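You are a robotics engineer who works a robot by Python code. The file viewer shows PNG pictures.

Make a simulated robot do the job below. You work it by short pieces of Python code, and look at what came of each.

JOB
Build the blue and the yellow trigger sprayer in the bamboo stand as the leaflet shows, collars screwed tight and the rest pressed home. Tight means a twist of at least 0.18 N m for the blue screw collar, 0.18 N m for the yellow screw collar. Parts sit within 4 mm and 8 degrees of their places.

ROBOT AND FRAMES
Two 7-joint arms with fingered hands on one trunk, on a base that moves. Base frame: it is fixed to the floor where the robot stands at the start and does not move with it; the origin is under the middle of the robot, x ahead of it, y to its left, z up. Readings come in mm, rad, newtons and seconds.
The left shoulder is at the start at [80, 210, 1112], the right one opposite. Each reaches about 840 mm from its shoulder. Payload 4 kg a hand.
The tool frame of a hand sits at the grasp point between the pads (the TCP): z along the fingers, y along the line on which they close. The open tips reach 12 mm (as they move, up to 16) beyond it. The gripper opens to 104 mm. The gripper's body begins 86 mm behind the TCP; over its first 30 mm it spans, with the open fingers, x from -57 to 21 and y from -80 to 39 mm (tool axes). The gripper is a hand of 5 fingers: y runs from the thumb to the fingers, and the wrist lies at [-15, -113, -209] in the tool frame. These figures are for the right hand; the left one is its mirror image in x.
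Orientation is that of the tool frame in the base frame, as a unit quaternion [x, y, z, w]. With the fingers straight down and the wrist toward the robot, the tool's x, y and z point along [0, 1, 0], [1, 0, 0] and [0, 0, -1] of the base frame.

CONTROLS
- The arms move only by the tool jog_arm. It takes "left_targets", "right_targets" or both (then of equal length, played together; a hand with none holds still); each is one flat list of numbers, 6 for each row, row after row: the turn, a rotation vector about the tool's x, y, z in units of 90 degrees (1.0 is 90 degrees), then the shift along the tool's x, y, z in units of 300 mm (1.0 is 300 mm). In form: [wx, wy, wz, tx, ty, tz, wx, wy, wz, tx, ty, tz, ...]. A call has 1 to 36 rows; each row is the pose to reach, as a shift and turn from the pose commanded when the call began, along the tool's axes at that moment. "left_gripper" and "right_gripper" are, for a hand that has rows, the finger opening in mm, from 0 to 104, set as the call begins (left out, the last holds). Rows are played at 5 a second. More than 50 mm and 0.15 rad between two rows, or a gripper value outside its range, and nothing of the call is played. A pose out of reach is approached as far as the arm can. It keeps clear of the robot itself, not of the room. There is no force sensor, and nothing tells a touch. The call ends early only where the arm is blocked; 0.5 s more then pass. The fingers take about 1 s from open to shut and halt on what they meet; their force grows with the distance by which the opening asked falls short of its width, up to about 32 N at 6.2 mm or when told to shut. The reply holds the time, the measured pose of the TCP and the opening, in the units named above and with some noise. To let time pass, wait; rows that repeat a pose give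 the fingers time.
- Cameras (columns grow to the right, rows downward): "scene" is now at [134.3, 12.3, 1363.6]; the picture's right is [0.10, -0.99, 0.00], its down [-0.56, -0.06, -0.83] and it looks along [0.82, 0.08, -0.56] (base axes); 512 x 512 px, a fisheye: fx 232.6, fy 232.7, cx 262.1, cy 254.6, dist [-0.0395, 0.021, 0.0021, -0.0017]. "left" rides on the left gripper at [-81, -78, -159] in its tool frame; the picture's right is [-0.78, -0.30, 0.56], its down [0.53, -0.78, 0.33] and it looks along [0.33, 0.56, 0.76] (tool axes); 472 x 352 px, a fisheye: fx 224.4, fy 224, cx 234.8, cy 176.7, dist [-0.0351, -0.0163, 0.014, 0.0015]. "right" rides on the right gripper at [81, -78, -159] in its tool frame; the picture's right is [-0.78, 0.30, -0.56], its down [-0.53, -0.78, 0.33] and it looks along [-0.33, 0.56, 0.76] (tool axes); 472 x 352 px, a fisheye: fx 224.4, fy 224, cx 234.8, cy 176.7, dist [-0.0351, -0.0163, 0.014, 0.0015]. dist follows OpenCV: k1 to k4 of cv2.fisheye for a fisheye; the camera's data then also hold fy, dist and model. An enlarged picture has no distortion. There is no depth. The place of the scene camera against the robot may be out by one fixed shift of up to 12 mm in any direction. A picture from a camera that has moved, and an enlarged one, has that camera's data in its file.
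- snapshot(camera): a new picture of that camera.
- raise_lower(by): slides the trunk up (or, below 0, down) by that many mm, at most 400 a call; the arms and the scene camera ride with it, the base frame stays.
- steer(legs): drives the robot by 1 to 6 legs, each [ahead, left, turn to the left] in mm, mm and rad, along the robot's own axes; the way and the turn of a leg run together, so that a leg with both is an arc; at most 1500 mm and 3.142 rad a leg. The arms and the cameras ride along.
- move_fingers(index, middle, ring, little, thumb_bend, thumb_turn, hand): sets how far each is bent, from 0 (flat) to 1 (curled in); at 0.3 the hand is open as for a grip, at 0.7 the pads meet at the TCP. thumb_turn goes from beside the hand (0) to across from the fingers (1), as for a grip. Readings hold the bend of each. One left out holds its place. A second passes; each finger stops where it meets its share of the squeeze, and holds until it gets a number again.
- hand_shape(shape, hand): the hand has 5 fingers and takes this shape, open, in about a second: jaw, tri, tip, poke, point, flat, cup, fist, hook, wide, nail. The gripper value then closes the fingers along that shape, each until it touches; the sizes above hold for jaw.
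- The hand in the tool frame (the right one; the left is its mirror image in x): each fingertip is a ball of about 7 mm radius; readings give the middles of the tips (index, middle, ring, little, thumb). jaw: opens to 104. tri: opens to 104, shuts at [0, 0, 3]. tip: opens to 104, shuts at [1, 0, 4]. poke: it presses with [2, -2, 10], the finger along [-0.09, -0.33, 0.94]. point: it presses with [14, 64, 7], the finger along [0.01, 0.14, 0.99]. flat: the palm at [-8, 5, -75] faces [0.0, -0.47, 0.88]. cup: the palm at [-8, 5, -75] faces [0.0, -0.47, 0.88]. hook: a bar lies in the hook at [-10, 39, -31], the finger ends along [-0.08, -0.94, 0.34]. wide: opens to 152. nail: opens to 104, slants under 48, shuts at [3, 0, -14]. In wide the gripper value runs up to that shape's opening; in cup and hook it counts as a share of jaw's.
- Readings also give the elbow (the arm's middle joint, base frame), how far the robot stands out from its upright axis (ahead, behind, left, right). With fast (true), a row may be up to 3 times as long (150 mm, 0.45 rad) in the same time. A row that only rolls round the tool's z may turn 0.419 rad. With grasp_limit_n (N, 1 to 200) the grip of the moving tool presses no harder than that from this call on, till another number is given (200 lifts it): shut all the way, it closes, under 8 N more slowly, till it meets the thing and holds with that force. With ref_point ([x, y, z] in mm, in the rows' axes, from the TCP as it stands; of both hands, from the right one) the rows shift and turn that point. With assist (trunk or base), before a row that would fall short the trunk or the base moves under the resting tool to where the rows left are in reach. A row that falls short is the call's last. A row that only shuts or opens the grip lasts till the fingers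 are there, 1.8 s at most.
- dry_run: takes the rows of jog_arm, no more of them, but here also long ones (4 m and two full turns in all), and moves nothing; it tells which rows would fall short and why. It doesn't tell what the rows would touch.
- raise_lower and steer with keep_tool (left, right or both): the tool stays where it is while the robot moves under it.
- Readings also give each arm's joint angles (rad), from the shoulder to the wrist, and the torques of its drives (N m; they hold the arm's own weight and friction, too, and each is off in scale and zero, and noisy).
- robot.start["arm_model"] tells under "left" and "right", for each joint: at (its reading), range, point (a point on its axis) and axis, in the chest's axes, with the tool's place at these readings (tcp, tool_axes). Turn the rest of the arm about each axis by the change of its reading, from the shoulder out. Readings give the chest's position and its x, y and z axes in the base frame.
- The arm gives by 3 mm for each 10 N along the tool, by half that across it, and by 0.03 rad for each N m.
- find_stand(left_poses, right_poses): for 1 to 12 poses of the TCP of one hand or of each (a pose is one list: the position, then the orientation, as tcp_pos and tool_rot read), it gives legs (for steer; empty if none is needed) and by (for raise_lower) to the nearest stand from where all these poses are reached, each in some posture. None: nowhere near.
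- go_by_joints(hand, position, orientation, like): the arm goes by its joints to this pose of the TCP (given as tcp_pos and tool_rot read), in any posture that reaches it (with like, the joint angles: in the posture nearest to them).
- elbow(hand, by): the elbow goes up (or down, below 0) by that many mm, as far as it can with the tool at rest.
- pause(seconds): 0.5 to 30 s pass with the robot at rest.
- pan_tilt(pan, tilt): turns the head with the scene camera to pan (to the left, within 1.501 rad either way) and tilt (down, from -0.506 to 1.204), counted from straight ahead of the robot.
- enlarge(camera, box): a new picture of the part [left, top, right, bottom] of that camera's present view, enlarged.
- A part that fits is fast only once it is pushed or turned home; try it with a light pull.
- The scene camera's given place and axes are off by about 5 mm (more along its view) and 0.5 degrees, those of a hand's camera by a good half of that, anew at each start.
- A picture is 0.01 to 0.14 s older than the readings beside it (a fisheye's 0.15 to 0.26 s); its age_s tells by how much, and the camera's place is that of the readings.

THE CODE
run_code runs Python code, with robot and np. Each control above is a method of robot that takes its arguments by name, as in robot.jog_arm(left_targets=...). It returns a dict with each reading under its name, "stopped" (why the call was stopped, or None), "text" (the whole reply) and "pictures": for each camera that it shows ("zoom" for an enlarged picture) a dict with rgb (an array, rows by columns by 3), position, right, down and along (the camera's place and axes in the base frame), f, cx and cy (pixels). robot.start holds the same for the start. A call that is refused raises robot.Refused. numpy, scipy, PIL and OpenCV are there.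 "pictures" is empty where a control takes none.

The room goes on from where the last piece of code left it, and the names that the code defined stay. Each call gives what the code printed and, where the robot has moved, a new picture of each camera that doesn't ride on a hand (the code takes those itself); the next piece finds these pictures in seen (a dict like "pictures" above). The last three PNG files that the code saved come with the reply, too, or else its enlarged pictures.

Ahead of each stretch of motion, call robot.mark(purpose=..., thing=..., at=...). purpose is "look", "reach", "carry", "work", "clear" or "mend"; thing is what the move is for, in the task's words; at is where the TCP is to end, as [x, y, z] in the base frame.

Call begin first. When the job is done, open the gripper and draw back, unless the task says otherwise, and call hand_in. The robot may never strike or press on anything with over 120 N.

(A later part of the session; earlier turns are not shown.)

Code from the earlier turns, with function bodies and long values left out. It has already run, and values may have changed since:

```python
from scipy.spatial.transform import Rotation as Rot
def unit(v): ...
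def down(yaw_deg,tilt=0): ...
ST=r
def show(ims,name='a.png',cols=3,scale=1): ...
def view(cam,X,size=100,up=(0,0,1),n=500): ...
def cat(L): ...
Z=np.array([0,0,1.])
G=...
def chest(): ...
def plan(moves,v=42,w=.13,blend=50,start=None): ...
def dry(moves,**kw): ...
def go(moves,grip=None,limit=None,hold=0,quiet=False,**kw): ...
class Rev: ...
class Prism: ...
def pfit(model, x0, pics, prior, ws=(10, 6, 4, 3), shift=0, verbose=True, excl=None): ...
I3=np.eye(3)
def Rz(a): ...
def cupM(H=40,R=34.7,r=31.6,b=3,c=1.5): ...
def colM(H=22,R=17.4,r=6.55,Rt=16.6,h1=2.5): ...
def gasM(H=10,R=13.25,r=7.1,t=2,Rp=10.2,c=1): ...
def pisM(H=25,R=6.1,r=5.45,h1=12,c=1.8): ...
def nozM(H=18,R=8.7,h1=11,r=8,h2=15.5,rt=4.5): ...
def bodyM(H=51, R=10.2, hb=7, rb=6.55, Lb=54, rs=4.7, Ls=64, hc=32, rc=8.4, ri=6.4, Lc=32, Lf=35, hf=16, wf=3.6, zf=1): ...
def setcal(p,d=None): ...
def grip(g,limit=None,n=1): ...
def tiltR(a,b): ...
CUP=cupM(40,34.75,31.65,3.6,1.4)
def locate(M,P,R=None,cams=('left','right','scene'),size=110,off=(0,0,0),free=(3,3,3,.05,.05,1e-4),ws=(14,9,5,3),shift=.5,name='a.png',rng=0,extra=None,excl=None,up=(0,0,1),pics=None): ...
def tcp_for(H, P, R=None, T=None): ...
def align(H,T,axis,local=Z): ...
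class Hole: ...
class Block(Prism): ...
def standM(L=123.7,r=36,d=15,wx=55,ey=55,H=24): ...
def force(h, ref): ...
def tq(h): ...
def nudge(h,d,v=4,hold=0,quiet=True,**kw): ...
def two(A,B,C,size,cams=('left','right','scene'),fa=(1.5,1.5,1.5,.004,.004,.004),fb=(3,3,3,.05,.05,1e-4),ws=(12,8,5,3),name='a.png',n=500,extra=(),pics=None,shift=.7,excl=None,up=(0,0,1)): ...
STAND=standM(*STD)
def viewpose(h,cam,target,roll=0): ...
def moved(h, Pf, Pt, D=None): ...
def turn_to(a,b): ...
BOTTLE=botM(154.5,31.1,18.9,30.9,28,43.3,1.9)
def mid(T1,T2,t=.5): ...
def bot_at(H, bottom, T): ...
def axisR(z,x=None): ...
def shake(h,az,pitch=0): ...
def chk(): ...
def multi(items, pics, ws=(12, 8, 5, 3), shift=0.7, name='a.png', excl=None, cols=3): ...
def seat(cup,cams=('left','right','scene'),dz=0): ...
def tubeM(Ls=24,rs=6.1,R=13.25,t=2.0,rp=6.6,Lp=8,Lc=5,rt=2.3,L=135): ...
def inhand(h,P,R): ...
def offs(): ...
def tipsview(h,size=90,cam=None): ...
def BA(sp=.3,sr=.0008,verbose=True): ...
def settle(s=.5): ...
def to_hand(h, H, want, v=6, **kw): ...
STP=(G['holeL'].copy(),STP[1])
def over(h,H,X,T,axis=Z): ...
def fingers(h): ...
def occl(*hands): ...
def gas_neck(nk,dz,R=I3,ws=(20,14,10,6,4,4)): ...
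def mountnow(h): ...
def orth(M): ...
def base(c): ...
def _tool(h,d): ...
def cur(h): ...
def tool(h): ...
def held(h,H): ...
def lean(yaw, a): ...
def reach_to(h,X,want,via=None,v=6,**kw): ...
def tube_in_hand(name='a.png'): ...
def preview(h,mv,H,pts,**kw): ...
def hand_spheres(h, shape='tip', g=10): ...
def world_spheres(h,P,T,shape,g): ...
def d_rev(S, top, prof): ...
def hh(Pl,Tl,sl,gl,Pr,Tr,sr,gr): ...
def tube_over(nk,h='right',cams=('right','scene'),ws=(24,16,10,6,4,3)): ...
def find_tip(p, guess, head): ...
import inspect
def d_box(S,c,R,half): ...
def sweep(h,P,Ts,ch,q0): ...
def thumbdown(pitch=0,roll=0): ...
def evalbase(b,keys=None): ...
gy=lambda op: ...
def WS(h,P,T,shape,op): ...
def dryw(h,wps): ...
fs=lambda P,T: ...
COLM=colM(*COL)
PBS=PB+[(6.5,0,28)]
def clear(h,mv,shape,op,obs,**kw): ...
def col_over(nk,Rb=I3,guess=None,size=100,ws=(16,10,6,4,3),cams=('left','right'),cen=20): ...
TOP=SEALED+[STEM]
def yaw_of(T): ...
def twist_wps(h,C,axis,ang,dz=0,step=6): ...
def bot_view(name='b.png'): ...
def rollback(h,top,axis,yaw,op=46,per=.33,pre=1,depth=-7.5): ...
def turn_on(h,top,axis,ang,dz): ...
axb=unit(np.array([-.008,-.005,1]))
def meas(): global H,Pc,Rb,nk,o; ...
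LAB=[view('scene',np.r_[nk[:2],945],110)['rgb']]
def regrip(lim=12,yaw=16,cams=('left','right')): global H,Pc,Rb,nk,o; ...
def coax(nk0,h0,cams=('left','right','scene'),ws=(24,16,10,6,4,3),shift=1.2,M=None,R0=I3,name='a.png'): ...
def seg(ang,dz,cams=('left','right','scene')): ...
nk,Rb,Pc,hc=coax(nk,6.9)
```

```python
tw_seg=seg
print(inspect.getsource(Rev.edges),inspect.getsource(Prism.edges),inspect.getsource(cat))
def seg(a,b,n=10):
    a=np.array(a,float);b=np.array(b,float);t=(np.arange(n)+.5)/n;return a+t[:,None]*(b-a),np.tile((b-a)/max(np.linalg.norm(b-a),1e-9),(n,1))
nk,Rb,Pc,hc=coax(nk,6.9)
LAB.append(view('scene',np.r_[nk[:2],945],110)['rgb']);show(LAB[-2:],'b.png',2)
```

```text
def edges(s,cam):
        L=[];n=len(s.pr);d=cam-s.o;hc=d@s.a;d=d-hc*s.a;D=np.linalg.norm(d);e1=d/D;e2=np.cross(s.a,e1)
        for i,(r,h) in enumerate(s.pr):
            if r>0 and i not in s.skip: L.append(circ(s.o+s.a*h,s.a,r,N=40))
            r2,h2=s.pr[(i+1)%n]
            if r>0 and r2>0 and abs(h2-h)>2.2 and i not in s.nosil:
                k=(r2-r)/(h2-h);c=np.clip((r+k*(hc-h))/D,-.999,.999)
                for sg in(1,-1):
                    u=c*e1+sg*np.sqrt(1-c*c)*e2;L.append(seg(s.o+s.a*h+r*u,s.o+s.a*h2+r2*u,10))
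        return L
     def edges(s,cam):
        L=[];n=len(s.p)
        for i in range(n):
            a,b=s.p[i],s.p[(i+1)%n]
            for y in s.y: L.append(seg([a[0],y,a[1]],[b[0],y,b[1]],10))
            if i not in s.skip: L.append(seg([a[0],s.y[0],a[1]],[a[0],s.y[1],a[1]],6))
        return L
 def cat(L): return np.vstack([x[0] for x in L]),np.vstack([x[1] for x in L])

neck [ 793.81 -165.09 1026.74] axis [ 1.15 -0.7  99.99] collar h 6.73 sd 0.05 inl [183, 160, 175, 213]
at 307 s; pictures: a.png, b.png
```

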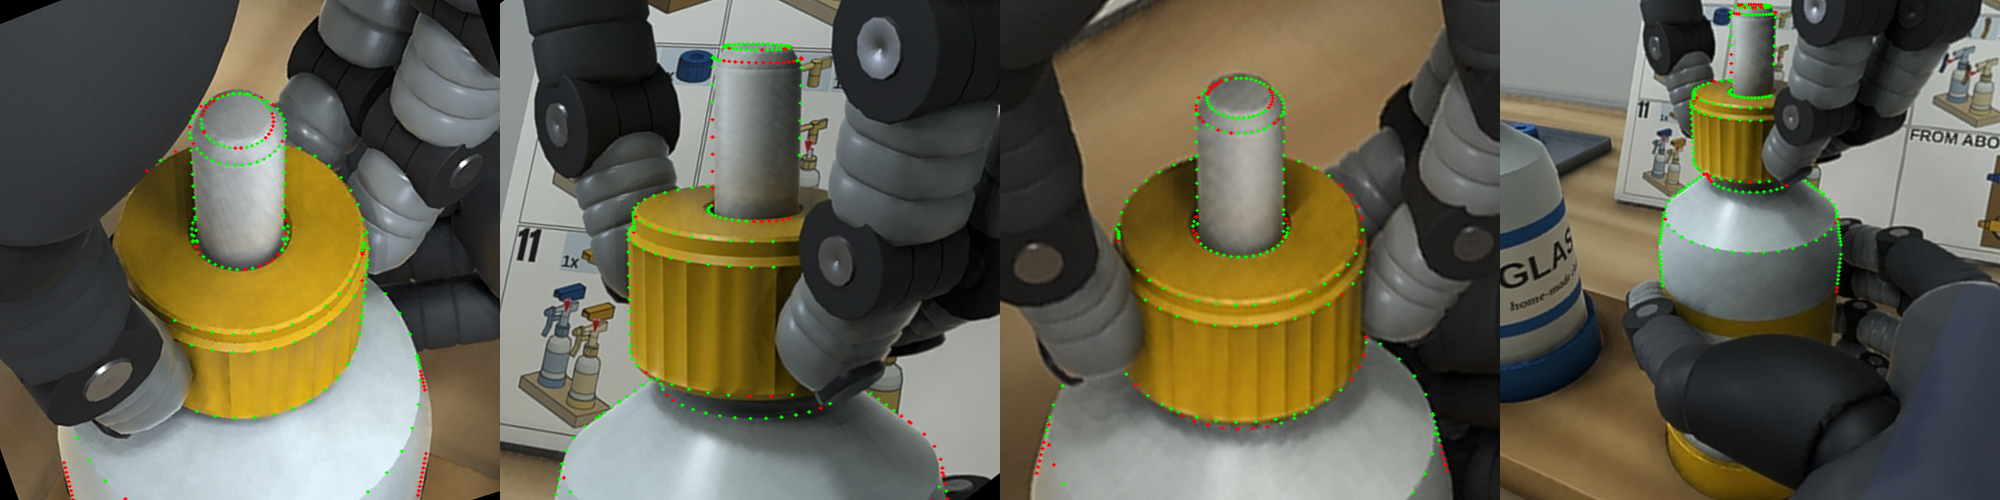

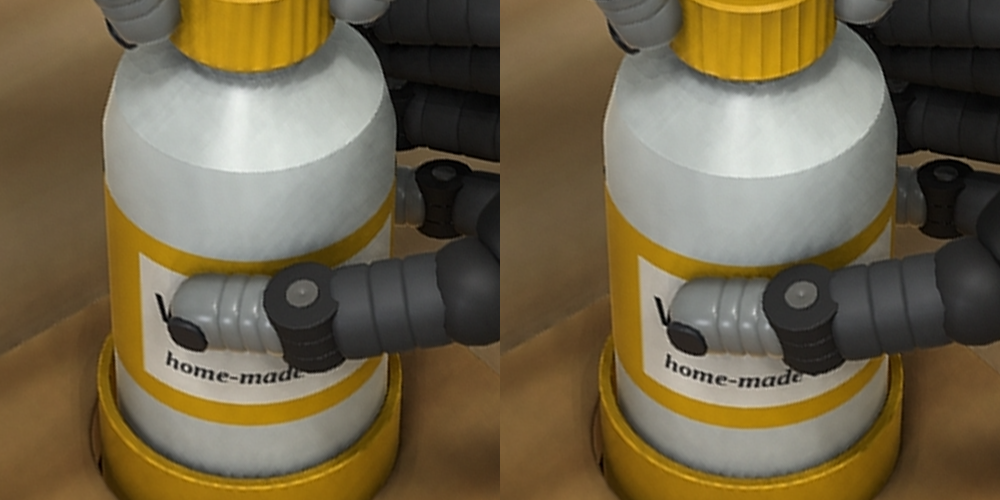

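```python
regrip(16)
for a in(-30,-25,-25):
    t7=tw_seg(a,a/150)
    if abs(t7)>.33: break
settle();print(tq('left'))
nk,Rb,Pc,hc=coax(nk,6.3,cams=('left','right'))
LAB.append(view('scene',np.r_[nk[:2],945],110)['rgb']);show(LAB[-2:],'b.png',2)
```

```text
back None 309.8 yaw 15.707972835856006 err [-0.4   1.36 -0.67]
0 [ 792.48 -165.02 1027.35] z [  0.37  -0.18 100.  ] x [100.     0.    -0.37] rel [0. 0. 0.] sd [0.34 0.34 0.31]
1 [ 792.45 -164.57 1034.15] z [-1.12  0.27 99.99] x [99.99  0.    1.12] rel [-0.04  0.44  6.8 ] sd [0.32 0.32 0.3 ]
inl [189, 73, 124] sh [-0.71  0.91  0.26 -0.85  0.22 -1.01]
 in hand [-0.93  0.48 -8.85] z [   0.51   -0.06 -100.  ] x [-27.07  96.27  -0.2 ]
collar in bottle frame [-0.06  0.46  6.8 ] axis [-1.49  0.44 99.99]
grip 27.5 [[-8.6, 19.7, 4.9], [8.9, 21.2, 4.2], [25.4, -6.6, -54.3], [35.5, -8.9, -61.6], [-0.9, -25.4, 3.7]]
yaw -13.9 tqL [-0.5   0.32 -0.28] tqR [0.81 0.14 0.08] tips [[-9.2, 21.1, 3.9], [9.6, 18.2, 2.9], [-5.4, -21.7, 3.1]]
yaw -39.3 tqL [-0.73 -0.32 -0.44] tqR [0.65 1.25 0.18] tips [[-9.7, 20.1, 3.3], [10.1, 19.5, 3.9], [-0.3, -21.7, 3.4]]
[ 2.34 16.23  2.32 -0.7  -0.73 -0.36 -0.44]
neck [ 788.15 -167.61 1027.8 ] axis [ 5.47  5.42 99.7 ] collar h 6.76 sd 0.05 inl [152, 138, 238]
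at 314 s; pictures: scene, a.png, b.png
```

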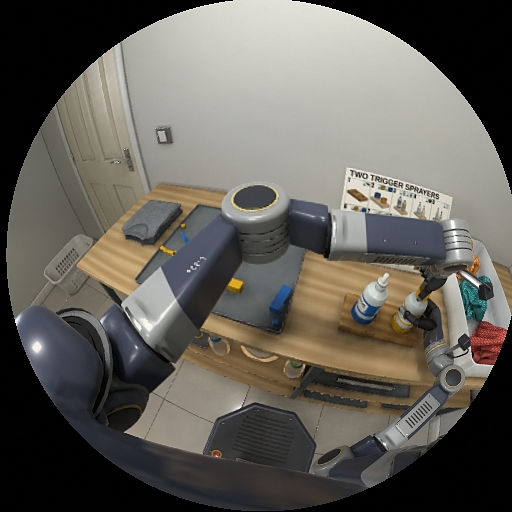

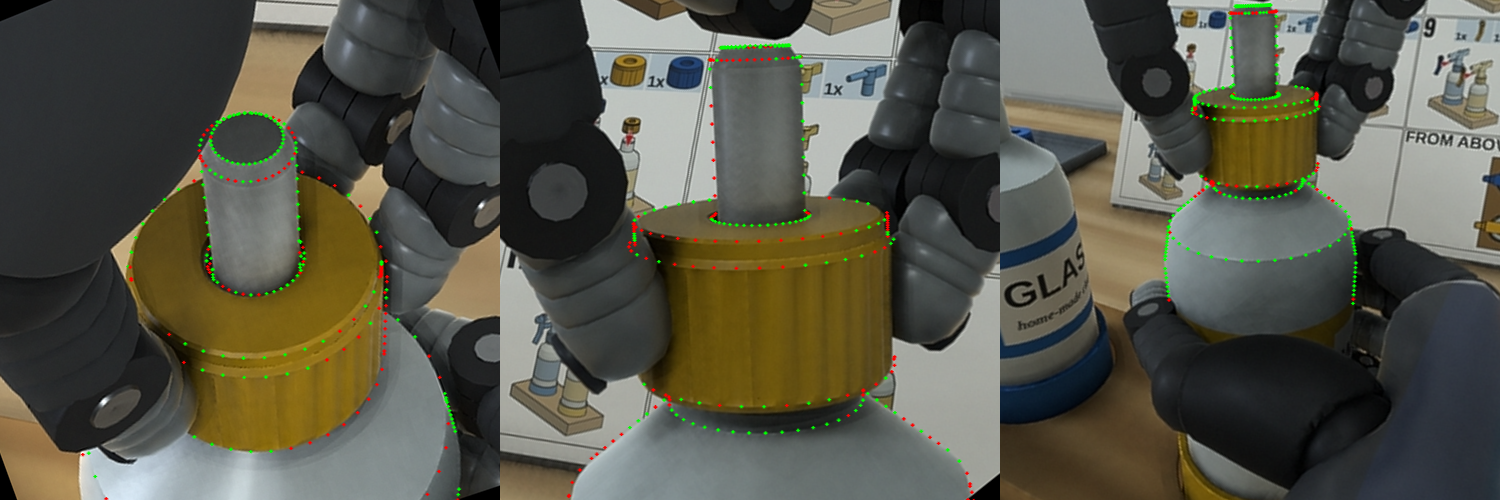

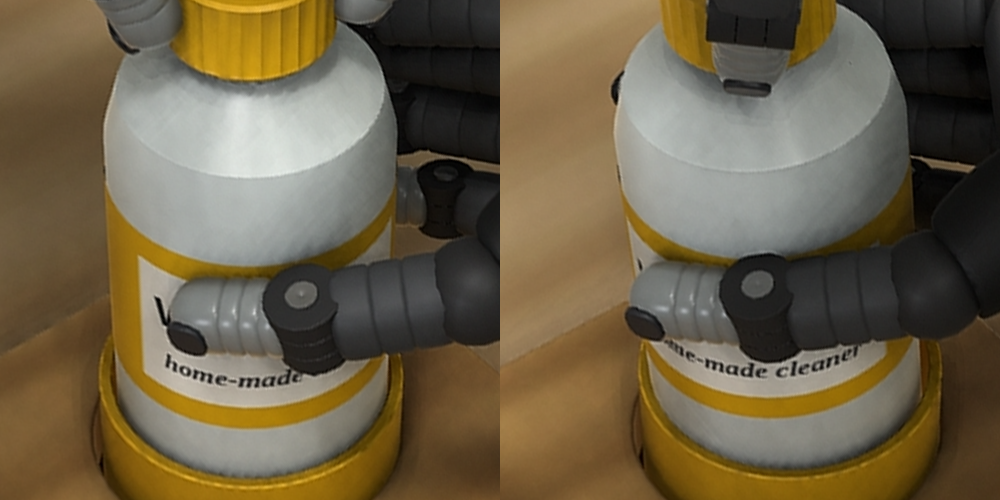

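```python
print(STP)
show([view('scene',[798,-100,930],330)['rgb'],view('right',[798,-130,940],300)['rgb'],view('left',[798,-130,940],300)['rgb']],'a.png',3)
P,R=locate(BOTTLE,nk,I3,size=200,off=(0,0,-70),free=(3,3,1.5,.05,.05,1e-4),ws=(20,12,8,5,3),excl=occl('left','right'),cams=('scene','right','left'),name='b.png')
print('bottom',P-154.5*R[:,2],ST['right_fingertips'],cur('right'))
```

```text
(array([804.16, -41.2 , 887.07]), array([[ 1.  ,  0.06,  0.  ],
       [-0.06,  1.  , -0.  ],
       [-0.  ,  0.  ,  1.  ]]))
loc [ 788.49 -166.62 1027.58] sd [0.36 0.32 0.35] zaxis [ 4.19  6.35 99.71] xaxis [99.91 -0.13 -4.19] inl [92, 112, 86] sh [-0.3   0.19  0.84 -0.79 -0.45  0.87]
bottom [ 782.01 -176.44  873.53] [[5.9, 24.9, 3.2], [-10.2, 26.3, 2.3], [-27.0, 29.0, -0.1], [-42.9, 39.5, -11.9], [-0.1, -31.1, 2.7]] (array([ 799.68, -157.04,  962.72]), array([[ 0.11,  0.77,  0.63],
       [ 0.13, -0.64,  0.76],
       [ 0.99, -0.  , -0.17]]))
at 314 s; pictures: a.png, b.png
```

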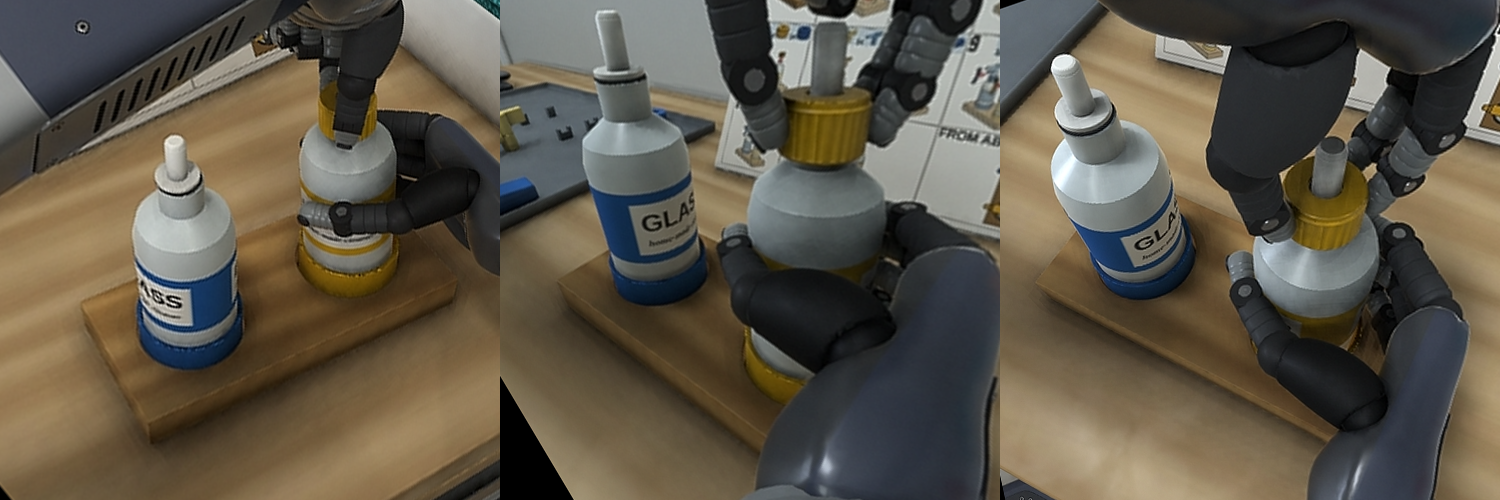

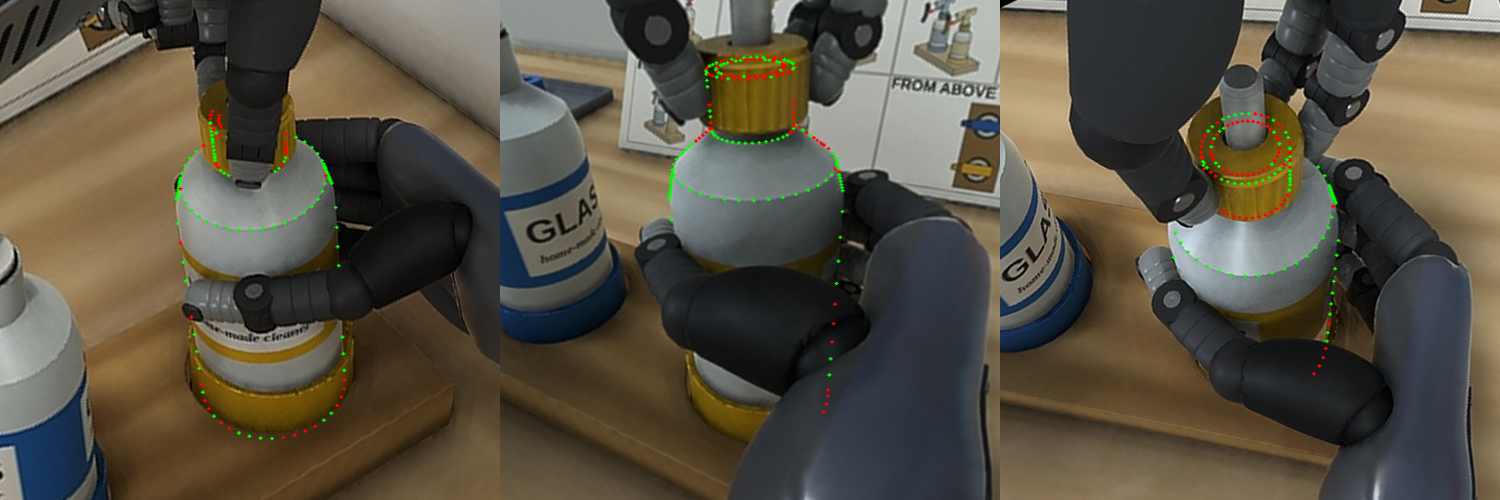

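```python
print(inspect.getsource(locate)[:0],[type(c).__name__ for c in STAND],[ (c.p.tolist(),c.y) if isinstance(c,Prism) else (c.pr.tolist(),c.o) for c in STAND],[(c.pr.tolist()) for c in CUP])
STP0=STP
def stand_fit(guess,cams=('scene','right','left'),ws=(30,20,12,8,5,3)):
    return locate(STAND,guess[0],guess[1],size=300,off=(0,-62,0),free=(6,6,.3,1e-4,1e-4,.08),ws=ws,excl=occl('left','right'),cams=cams)
S1=stand_fit((STP[0]+[-2,-8,0],Rz(-0.13)))
```

```text
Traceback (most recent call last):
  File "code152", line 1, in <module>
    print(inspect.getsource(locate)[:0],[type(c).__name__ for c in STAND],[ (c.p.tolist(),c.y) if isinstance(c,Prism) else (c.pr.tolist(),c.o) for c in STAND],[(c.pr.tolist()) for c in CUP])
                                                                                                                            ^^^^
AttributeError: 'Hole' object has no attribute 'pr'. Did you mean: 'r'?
at 314 s; pictures: none, as the robot has not moved
```

```python
print([vars(c) for c in STAND],[vars(c) for c in CUP])
STP0=STP
def stand_fit(guess,cams=('scene','right','left'),ws=(30,20,12,8,5,3)):
    return locate(STAND,guess[0],guess[1],size=300,off=(0,-62,0),free=(6,6,.3,1e-4,1e-4,.08),ws=ws,excl=occl('left','right'),cams=cams)
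S1=stand_fit((STP[0]+[-2,-8,0],Rz(-0.13)))
```

```text
[{'o': array([0., 0., 0.]), 'r': np.float64(35.843181314970636), 'd': np.float64(18.90153021946205)}, {'o': array([   0. , -124.1,    0. ]), 'r': np.float64(35.843181314970636), 'd': np.float64(18.90153021946205)}, {'p': array([[-54.69,   0.  ],
       [ 54.69,   0.  ],
       [ 54.69, -27.06],
       [-54.69, -27.06]]), 'y': (np.float64(-181.65764283932532), np.float64(57.557975063857995)), 'skip': (), 'holes': [<Hole object at 0x7fc079096870>, <Hole object at 0x7fc079076810>]}] [{'pr': array([[  0.  , -40.  ],
       [ 33.35, -40.  ],
       [ 34.75, -38.6 ],
       [ 34.75,   0.  ],
       [ 31.65,   0.  ],
       [ 31.65, -36.4 ],
       [  0.  , -36.4 ]]), 'o': array([0., 0., 0.]), 'a': array([0., 0., 1.]), 'skip': (), 'nosil': (4,)}]
loc [797.52 -50.67 887.05] sd [0.33 0.32 0.24] zaxis [ -0.   0. 100.] xaxis [ 99.32 -11.66   0.  ] inl [179, 93, 92] sh [ 0.07  0.48  0.68 -0.43 -0.22  0.25]
at 314 s; pictures: a.png
```

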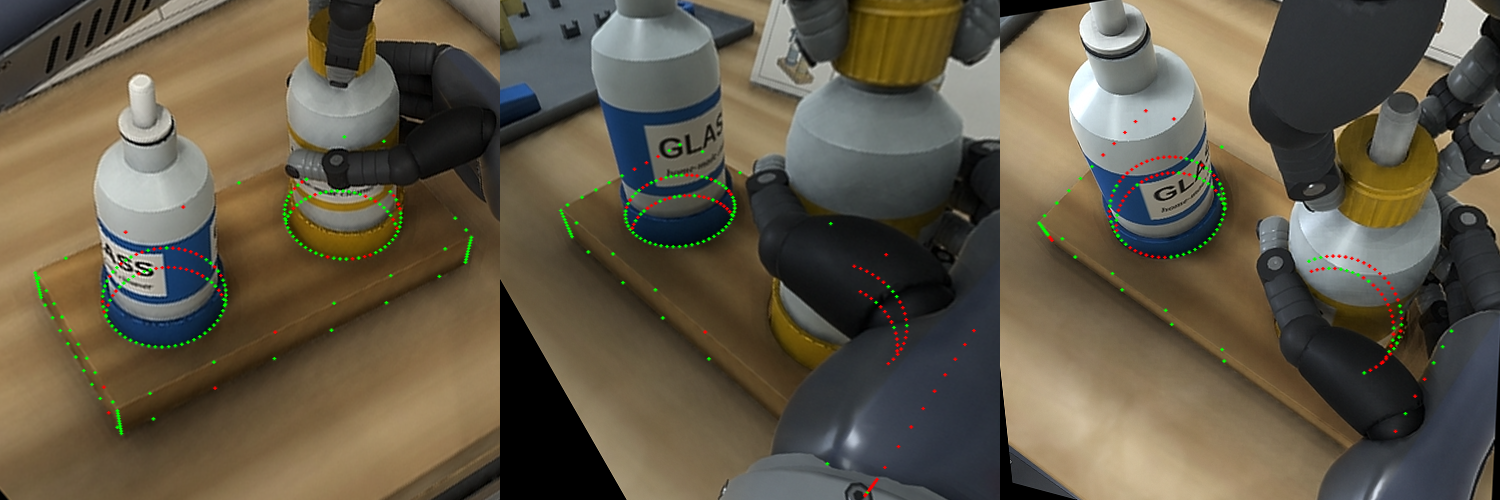

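```python
robot.mark(purpose='clear',thing='yellow screw collar',at=[790.,-168.,1080.])
grip({'left':54,'right':88},limit=200)
STP=S1
nY,RY,_,hc=coax(np.array([785.,-173,1027]),6.75,cams=('left','right','scene'),ws=(36,24,16,10,6,4,3))
nB,RB=locate(TOP,np.array([795.,-49,1026]),I3,size=120,off=(0,0,-15),free=(3,3,1,.02,.02,1e-4),ws=(20,12,8,5,3),excl=occl('left','right'),name='b.png')
bc,_=locate(COLM,G['bcol']-[0,0,1],I3,size=70,off=(0,0,-10),free=(3,3,.7,1e-4,1e-4,1e-4),ws=(14,9,5,3),excl=occl('left','right'),cams=('right','left'),name='c.png')
```

```text
left t 316.2 open 54.2 tips [[-9.6, 34.1, 3.9], [8.6, 34.2, 3.7], [25.0, -7.2, -56.3], [36.0, -8.4, -62.5], [0.0, -34.8, 2.6]] at [790.8, -163.3, 1025.0]
right t 316.2 open 86.7 tips [[6.0, 51.8, 3.7], [-10.3, 50.3, 3.7], [-28.1, 51.3, -0.1], [-42.4, 50.9, -15.7], [-0.5, -51.6, 3.6]] at [799.2, -160.0, 963.7]
neck [ 782.21 -175.83 1026.95] axis [ -0.08  -0.76 100.  ] collar h 5.57 sd 0.07 inl [188, 125, 72, 212]
loc [ 796.79  -50.31 1026.49] sd [0.32 0.3  0.31] zaxis [ 1.17  1.76 99.98] xaxis [99.99 -0.01 -1.17] inl [163, 237, 236] sh [-0.43  0.23  1.24 -0.77 -0.37  0.88]
loc [1102.61  227.17  884.4 ] sd [1.05 1.02 0.56] zaxis [  0.  -0. 100.] xaxis [100.  -0.  -0.] inl [42, 8] sh [ 0.26 -0.05 -0.24  0.13]
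at 316 s; pictures: scene, a.png, b.png, c.png
```

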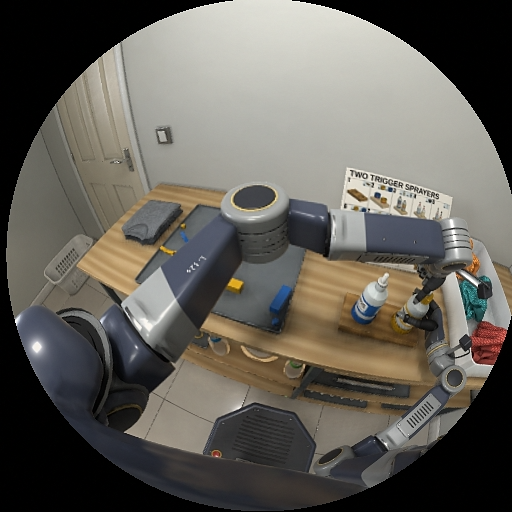

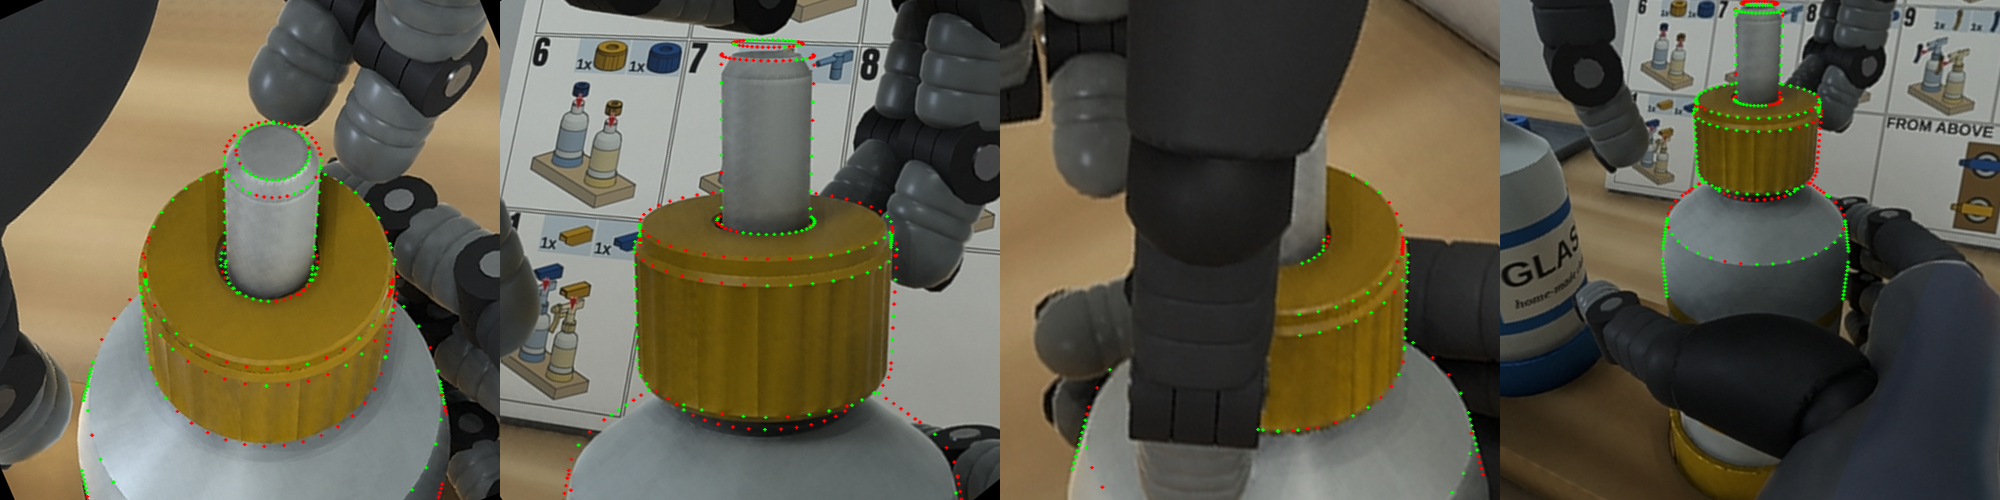

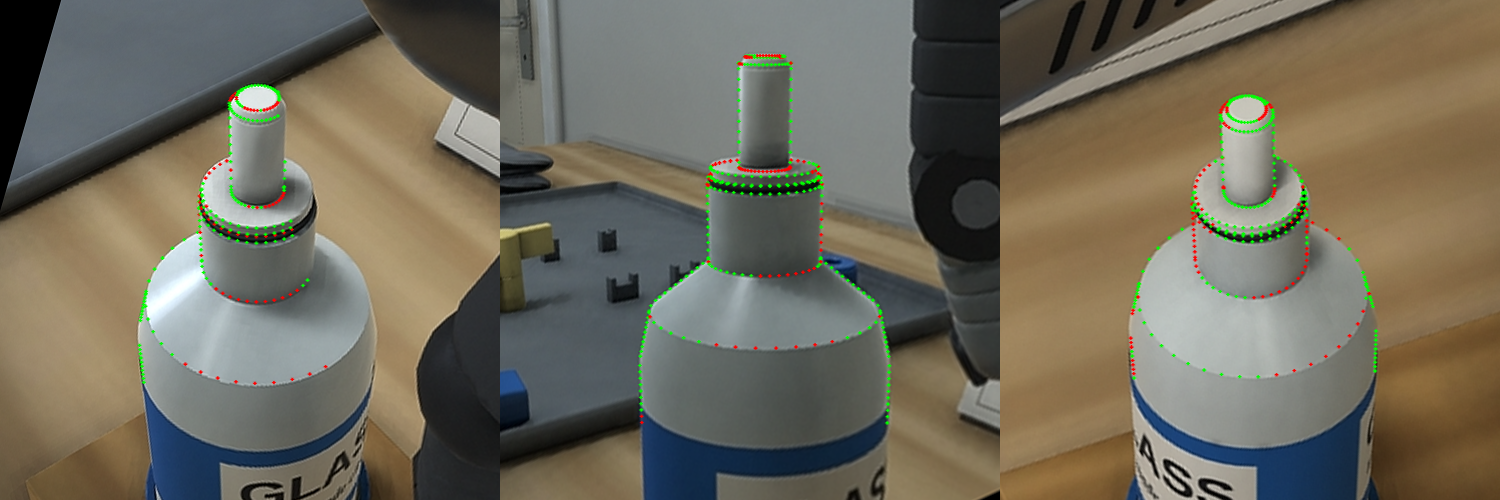

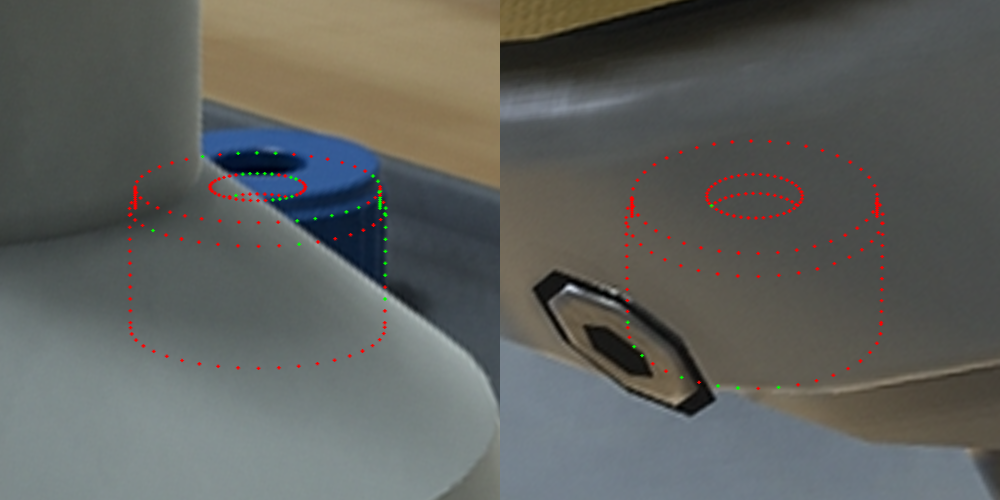

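```python
nY=np.array([782.6,-175,1026.3]);nB=np.array([796.8,-50.3,1026.2]);G['nY'],G['nB']=nY,nB
bc=np.r_[G['bcol'][:2],885.4]
p,T=cur('right');TB=shake('right',29,8);HB=np.r_[nB[:2],964]+TB[:,2]*3
pl_,Tl=cur('left');Tc=down(20)
mv={'right':[(p-T[:,2]*82+T[:,1]*-2,T,20),(HB-TB[:,2]*88+[0,0,3],TB,30),(HB,TB,16)],
    'left':[(pl_+[-4,-5,55],Tl,20),(np.array([880,-10,1110.]),mid(Tl,Tc,.4)),(bc+[-25,-25,90],Tc),(bc+[0,0,22],Tc,16)]}
clear('right',mv,'jaw',84,[(nY,PBS),(nB,PBS)],blend=20)
clear('left',mv,'tri',54,[(nY,PBS),(nB,PBS)],blend=20)
pl=plan(mv,blend=20);print([int(hh(a,b,'tri',gy(54),c,d,'jaw',gy(84))) for a,b,c,d in zip(*pl['left'],*pl['right'])])
r=dry(mv,blend=20)
```

```text
[4, 5, 7, 11, 18, 27, 15, -1, -7, -8, -7, 4, 11, 11, 11, 9, 9, 9, 9, 9, 10]
[49, 62, 74, 87, 100, 112, 103, 88, 75, 65, 58, 54, 47, 39, 31, 24, 18, 14, 11, 10, 9]
low [917, 919, 921, 923, 926, 928, 930, 930, 930, 930, 930, 930, 929, 927, 925, 924, 922, 920, 918, 916, 915]
[13, 20, 24, 42, 77, 117, 153, 187, 209, 218, 230, 248, 271, 299, 329, 346, 349, 351, 354, 357, 359]
[69, 81, 87, 62, 38, 35, 54, 80, 106, 132, 157, 173, 189, 213, 242, 258, 260, 262, 264, 264, 265]
low [1024, 1043, 1062, 1075, 1082, 1088, 1094, 1093, 1076, 1059, 1042, 1025, 1008, 991, 974, 957, 944, 930, 916, 903, 896]
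[47, 64, 82, 107, 144, 183, 209, 227, 238, 252, 269, 282, 292, 306, 315, 316, 308, 299, 290, 282, 278]
21 rows: every row is in reach
left fingertips at the last pose, as now bent (base frame): [[1140.0, 231.0, 902.0], [1134.0, 247.0, 902.0], [1090.0, 249.0, 962.0], [1085.0, 259.0, 968.0], [1072.0, 216.0, 903.0]]
right fingertips at the last pose, as now bent (base frame): [[827.0, -90.0, 969.0], [825.0, -91.0, 952.0], [820.0, -95.0, 936.0], [804.0, -103.0, 923.0], [776.0, -1.0, 963.0]]
at 316 s; pictures: scene
```

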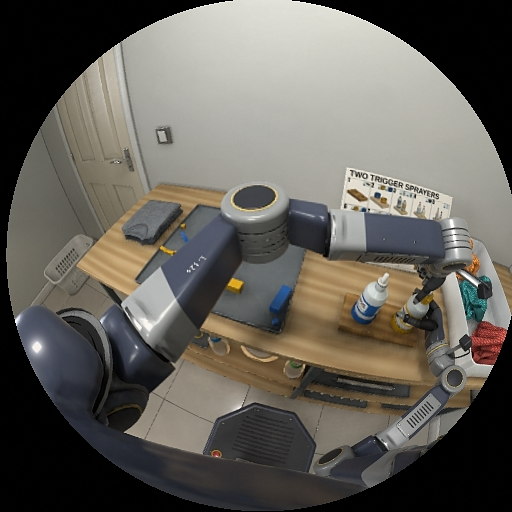

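```python
mv['right']=[(p-T[:,2]*78+T[:,1]*-2,T,22),(np.array([708,-185,978.]),mid(T,TB,.3),30),(HB-TB[:,2]*115+[0,0,0],TB,30),(HB-TB[:,2]*60,TB,24),(HB,TB,16)]
clear('right',mv,'jaw',84,[(nY,PBS),(nB,PBS)],blend=20)
r=dry(mv,blend=20)
```

```text
[4, 6, 8, 14, 23, 24, 18, 14, 8, 8, 14, 18, 15, 12, 11, 10, 9, 9, 9, 9, 10]
[50, 64, 78, 93, 107, 115, 114, 111, 101, 90, 83, 73, 58, 45, 33, 25, 19, 14, 11, 10, 9]
low [917, 919, 922, 924, 927, 929, 930, 930, 931, 931, 931, 930, 928, 926, 924, 922, 921, 919, 918, 916, 915]
21 rows: every row is in reach
left fingertips at the last pose, as now bent (base frame): [[1140.0, 231.0, 902.0], [1134.0, 247.0, 902.0], [1090.0, 249.0, 962.0], [1085.0, 259.0, 968.0], [1072.0, 216.0, 903.0]]
right fingertips at the last pose, as now bent (base frame): [[827.0, -90.0, 969.0], [825.0, -91.0, 952.0], [820.0, -95.0, 936.0], [804.0, -103.0, 923.0], [776.0, -1.0, 963.0]]
at 316 s; pictures: scene
```

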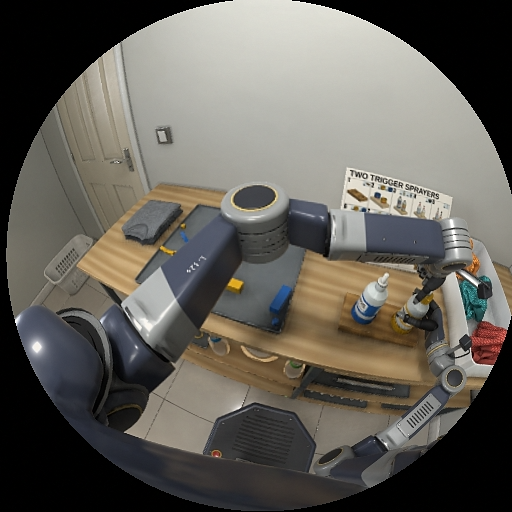

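```python
mv['right']=[(p-T[:,2]*82+T[:,1]*-2,T,22),(np.array([698,-185,978.]),mid(T,TB,.3),30),(HB-TB[:,2]*122,TB,30),(HB-TB[:,2]*45,TB,22)]
clear('right',mv,'jaw',84,[(nY,PBS),(nB,PBS)],blend=20)
r=dry(mv,blend=20)
if 'every row' in r['text']:
    robot.mark(purpose='reach',thing='blue screw collar',at=[float(x) for x in bc+[0,0,-7]])
    go(mv,blend=20,grip={'right':82});settle()
    bc,_=locate(COLM,bc,I3,size=70,off=(0,0,-10),free=(2,2,.7,1e-4,1e-4,1e-4),ws=(20,14,9,5,3),excl=occl('left','right'),cams=('scene','left'))
    inhand('left',bc,I3)
    bB,RB=locate(TOP,nB,I3,size=200,off=(0,0,-40),free=(2,2,1,.01,.01,1e-4),ws=(8,5,3),excl=occl('left','right'),cams=('scene','right'),name='b.png')
    inhand('right',bB+RB[:,2]*(964-bB[2]),RB);print(ST['right_elbow'],ST['right_joint angles'],chest()[0])
```

```text
[4, 5, 7, 10, 16, 24, 29, 25, 22, 21, 18, 15, 17, 21, 21, 17, 14, 12, 11, 10, 9]
[49, 61, 73, 85, 97, 109, 118, 120, 121, 120, 113, 103, 94, 87, 78, 66, 56, 45, 36, 27, 23]
low [917, 919, 921, 923, 925, 927, 929, 930, 930, 930, 931, 931, 932, 932, 931, 929, 928, 926, 924, 922, 922]
21 rows: every row is in reach
left fingertips at the last pose, as now bent (base frame): [[1140.0, 231.0, 902.0], [1134.0, 247.0, 902.0], [1090.0, 249.0, 962.0], [1085.0, 259.0, 968.0], [1072.0, 216.0, 903.0]]
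right fingertips at the last pose, as now bent (base frame): [[788.0, -112.0, 975.0], [786.0, -113.0, 958.0], [781.0, -116.0, 942.0], [765.0, -125.0, 930.0], [737.0, -23.0, 969.0]]
right t 321.6 rows 21 at [758.81 -70.63 970.15] err [-1.61 -0.17  0.31] rot [-2.28  0.6  -2.1 ] open 80.8
left t 321.6 rows 21 at [1103.52  226.83  905.87] err [-0.2  -2.59 -1.53] rot [-1.82  1.01 -3.82] open 54.2
loc [1103.27  229.07  885.41] sd [0.41 0.34 0.32] zaxis [  0.   0. 100.] xaxis [100.  -0.  -0.] inl [61, 148] sh [-0.28 -0.4  -0.07  0.51]
 in hand [ 2.21  0.58 20.35] z [  -0.13   -0.16 -100.  ] x [-33.85  94.09  -0.11]
loc [ 795.46  -50.23 1027.36] sd [0.44 0.37 0.38] zaxis [ 1.06  1.49 99.98] xaxis [99.99 -0.01 -1.06] inl [305, 263] sh [-0.82  0.73  0.96 -0.68]
 in hand [-0.19  0.36 41.34] z [ 99.22  -0.61 -12.47] x [11.21 48.28 86.85]
[341.5, 164.1, 1033.4] [1.33, -0.988, -0.595, 2.208, 1.157, -0.749, -0.307] [ 335.5  127.3 1186.8]
at 322 s; pictures: scene, a.png, b.png
```

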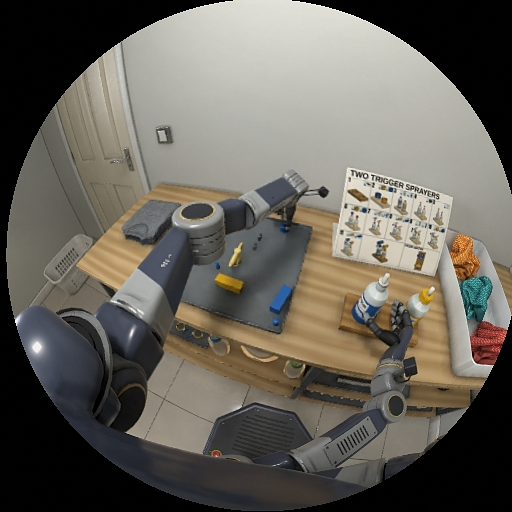

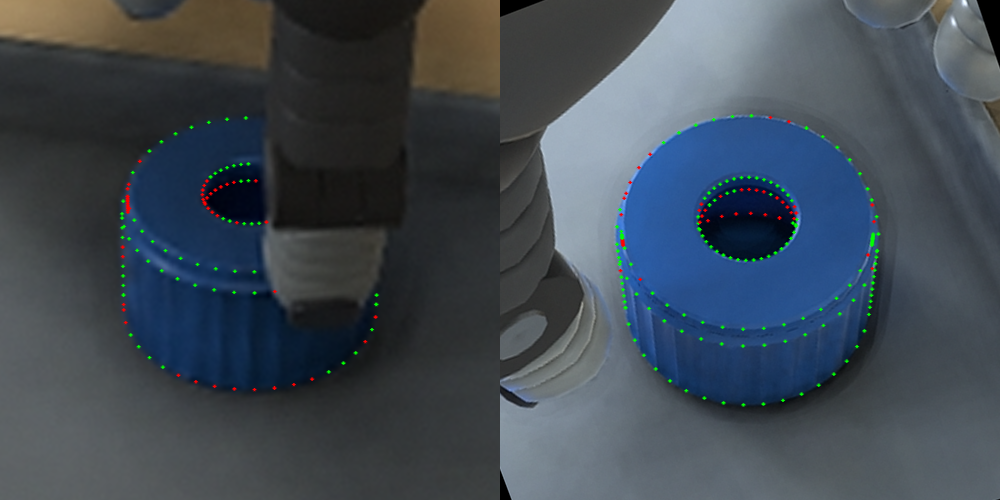

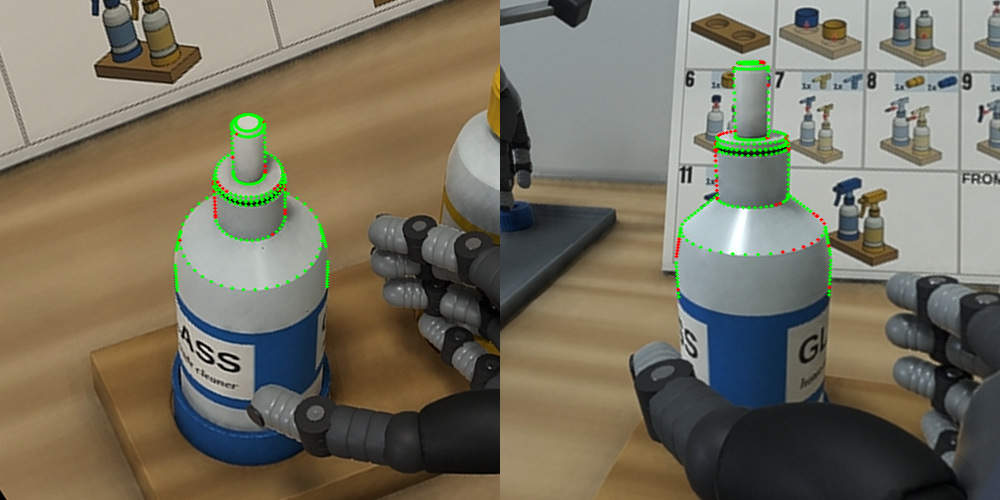

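```python
p,T=cur('right');pl_,Tl=cur('left');pt_,Tt_=tool('left')
d=bc-(pt_+Tt_@np.array([0,0.5,-7.5]))
go({'right':[(p+T@np.array([0,0.3,44.5]),TB,12)],'left':[(pl_+d+[0,0,12],Tc,10),(pl_+d,Tc,6)]},blend=5)
grip({'left':0,'right':0},limit=16)
P,R=locate(COLM,bc,I3,size=70,off=(0,0,-10),free=(2,2,.7,.02,.02,1e-4),ws=(14,9,5,3),excl=occl('left','right'),cams=('scene','left'))
HL=inhand('left',P,R)
nk,Rb=locate(TOP,nB,I3,size=200,off=(0,0,-40),free=(3,3,1,.02,.02,1e-4),ws=(12,8,5,3),excl=occl('left','right'),cams=('scene','right'),name='b.png')
p,T=cur('left')
Pn,Tn=over('left',HL,nk+[0,0,56],down(35))
mv={'left':[(p+[-8,-5,60],T,25),(np.array([900,40,1100.]),mid(T,Tn,.7)),(Pn+[6,5,16],Tn),(Pn,Tn,12)]}
P0=nk+[0,0,2]
r=dryw('left',[w[:2] for w in mv['left']]+[(P0,down(a)) for a in(35,-10,-50,-90,-110,-125,-70,-30,12,35,42)])
```

```text
right t 323.6 rows 5 at [796.2  -49.27 963.79] err [-1.32  0.33  0.03] rot [-1.98  1.6  -0.7 ] open 80.8
left t 323.6 rows 5 at [1103.41  228.4   882.41] err [ 0.62 -0.49  4.49] rot [-3.23 -5.18  4.9 ] open 52.7
left t 325.1 open 28.7 tips [[-9.6, 18.8, 4.5], [9.4, 18.8, 3.1], [24.9, -6.5, -58.7], [35.8, -8.2, -64.0], [0.5, -23.9, 3.1]] at [1104.1, 229.1, 878.7]
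right t 325.1 open 55.1 tips [[5.9, 35.9, 3.5], [-11.2, 36.5, 4.4], [-27.6, 35.6, 0.0], [-41.8, 32.8, -11.9], [1.1, -34.0, 3.2]] at [797.3, -48.1, 963.7]
loc [1100.93  228.81  885.25] sd [0.43 0.35 0.36] zaxis [  0.45   0.05 100.  ] xaxis [100.    -0.    -0.45] inl [39, 122] sh [-0.02 -0.08 -0.15  0.19]
 in hand [ 0.14 -2.17 -7.5 ] z [  -0.25    0.38 -100.  ] x [-34.73  93.78   0.44]
loc [ 795.14  -48.82 1027.11] sd [0.39 0.37 0.36] zaxis [ 1.21  1.92 99.97] xaxis [99.99 -0.01 -1.21] inl [311, 277] sh [-0.73  0.75  0.86 -0.68]
every row is in reach
left fingertips at the last pose, as now bent (base frame): [[815.0, -41.0, 1025.0], [803.0, -28.0, 1026.0], [773.0, -33.0, 1087.0], [765.0, -26.0, 1093.0], [777.0, -63.0, 1026.0]]
at 325 s; pictures: scene, a.png, b.png
```

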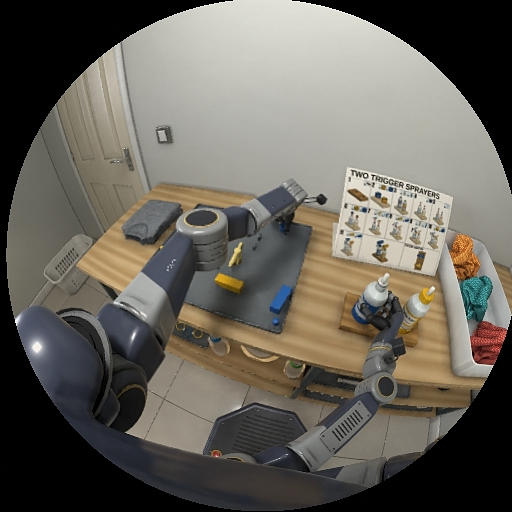

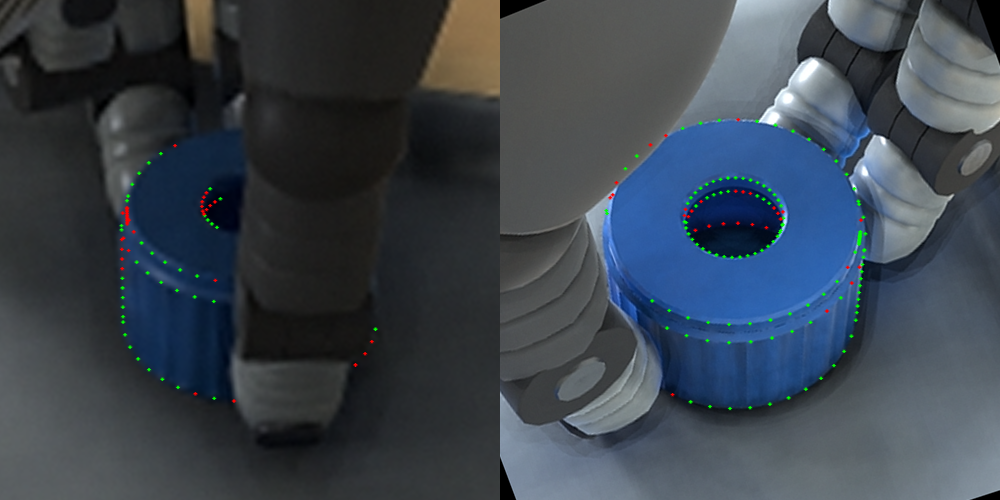

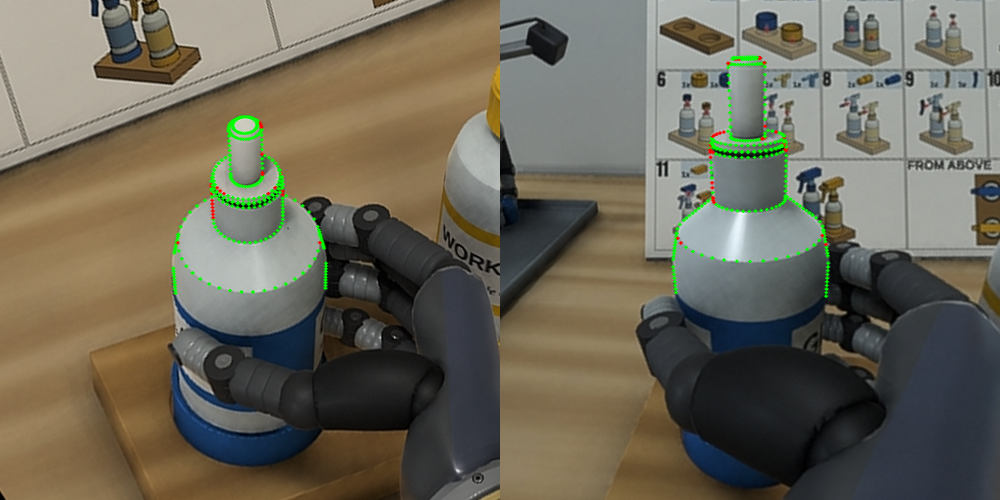

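```python
Pn,Tn=over('left',HL,nk+Rb[:,2]*37,down(35),axis=unit(Rb[:,2]*.6+Z*.4))
mv={'left':[(p+[-8,-5,60],T,25),(np.array([900,40,1100.]),mid(T,Tn,.7)),(Pn+[3,3,42],Tn,30),(Pn+[0,0,20],Tn,12),(Pn,Tn,9)]}
robot.mark(purpose='carry',thing='blue screw collar',at=[float(x) for x in Pn-[0,0,23]])
go(mv,blend=30);settle()
o,H=col_over(nk,Rb,ws=(20,14,10,6,4,3))
```

```text
left t 329.4 rows 19 at [ 796.42  -45.76 1056.43] err [-1.    1.31 -0.15] rot [ 3.5   2.92 -5.46] open 25.8
0 [ 794.84  -51.29 1027.82] z [  0.19   0.17 100.  ] x [100.    -0.    -0.19] rel [0. 0. 0.] sd [0.31 0.32 0.3 ]
1 [ 795.28  -48.34 1066.46] z [ 4.21  0.07 99.91] x [96.79 24.79 -4.09] rel [ 0.44  2.95 38.64] sd [0.32 0.33 0.29]
inl [259, 143, 200] sh [ 0.3  -0.22  0.56 -0.46  0.53 -0.38]
 in hand [-1.43 -2.37 -9.62] z [ -2.68   2.58 -99.93] x [-34.68  93.73   3.35]
collar in bottle frame [ 0.36  2.88 38.64] axis [ 4.01 -0.1  99.92]
at 330 s; pictures: scene, a.png
```

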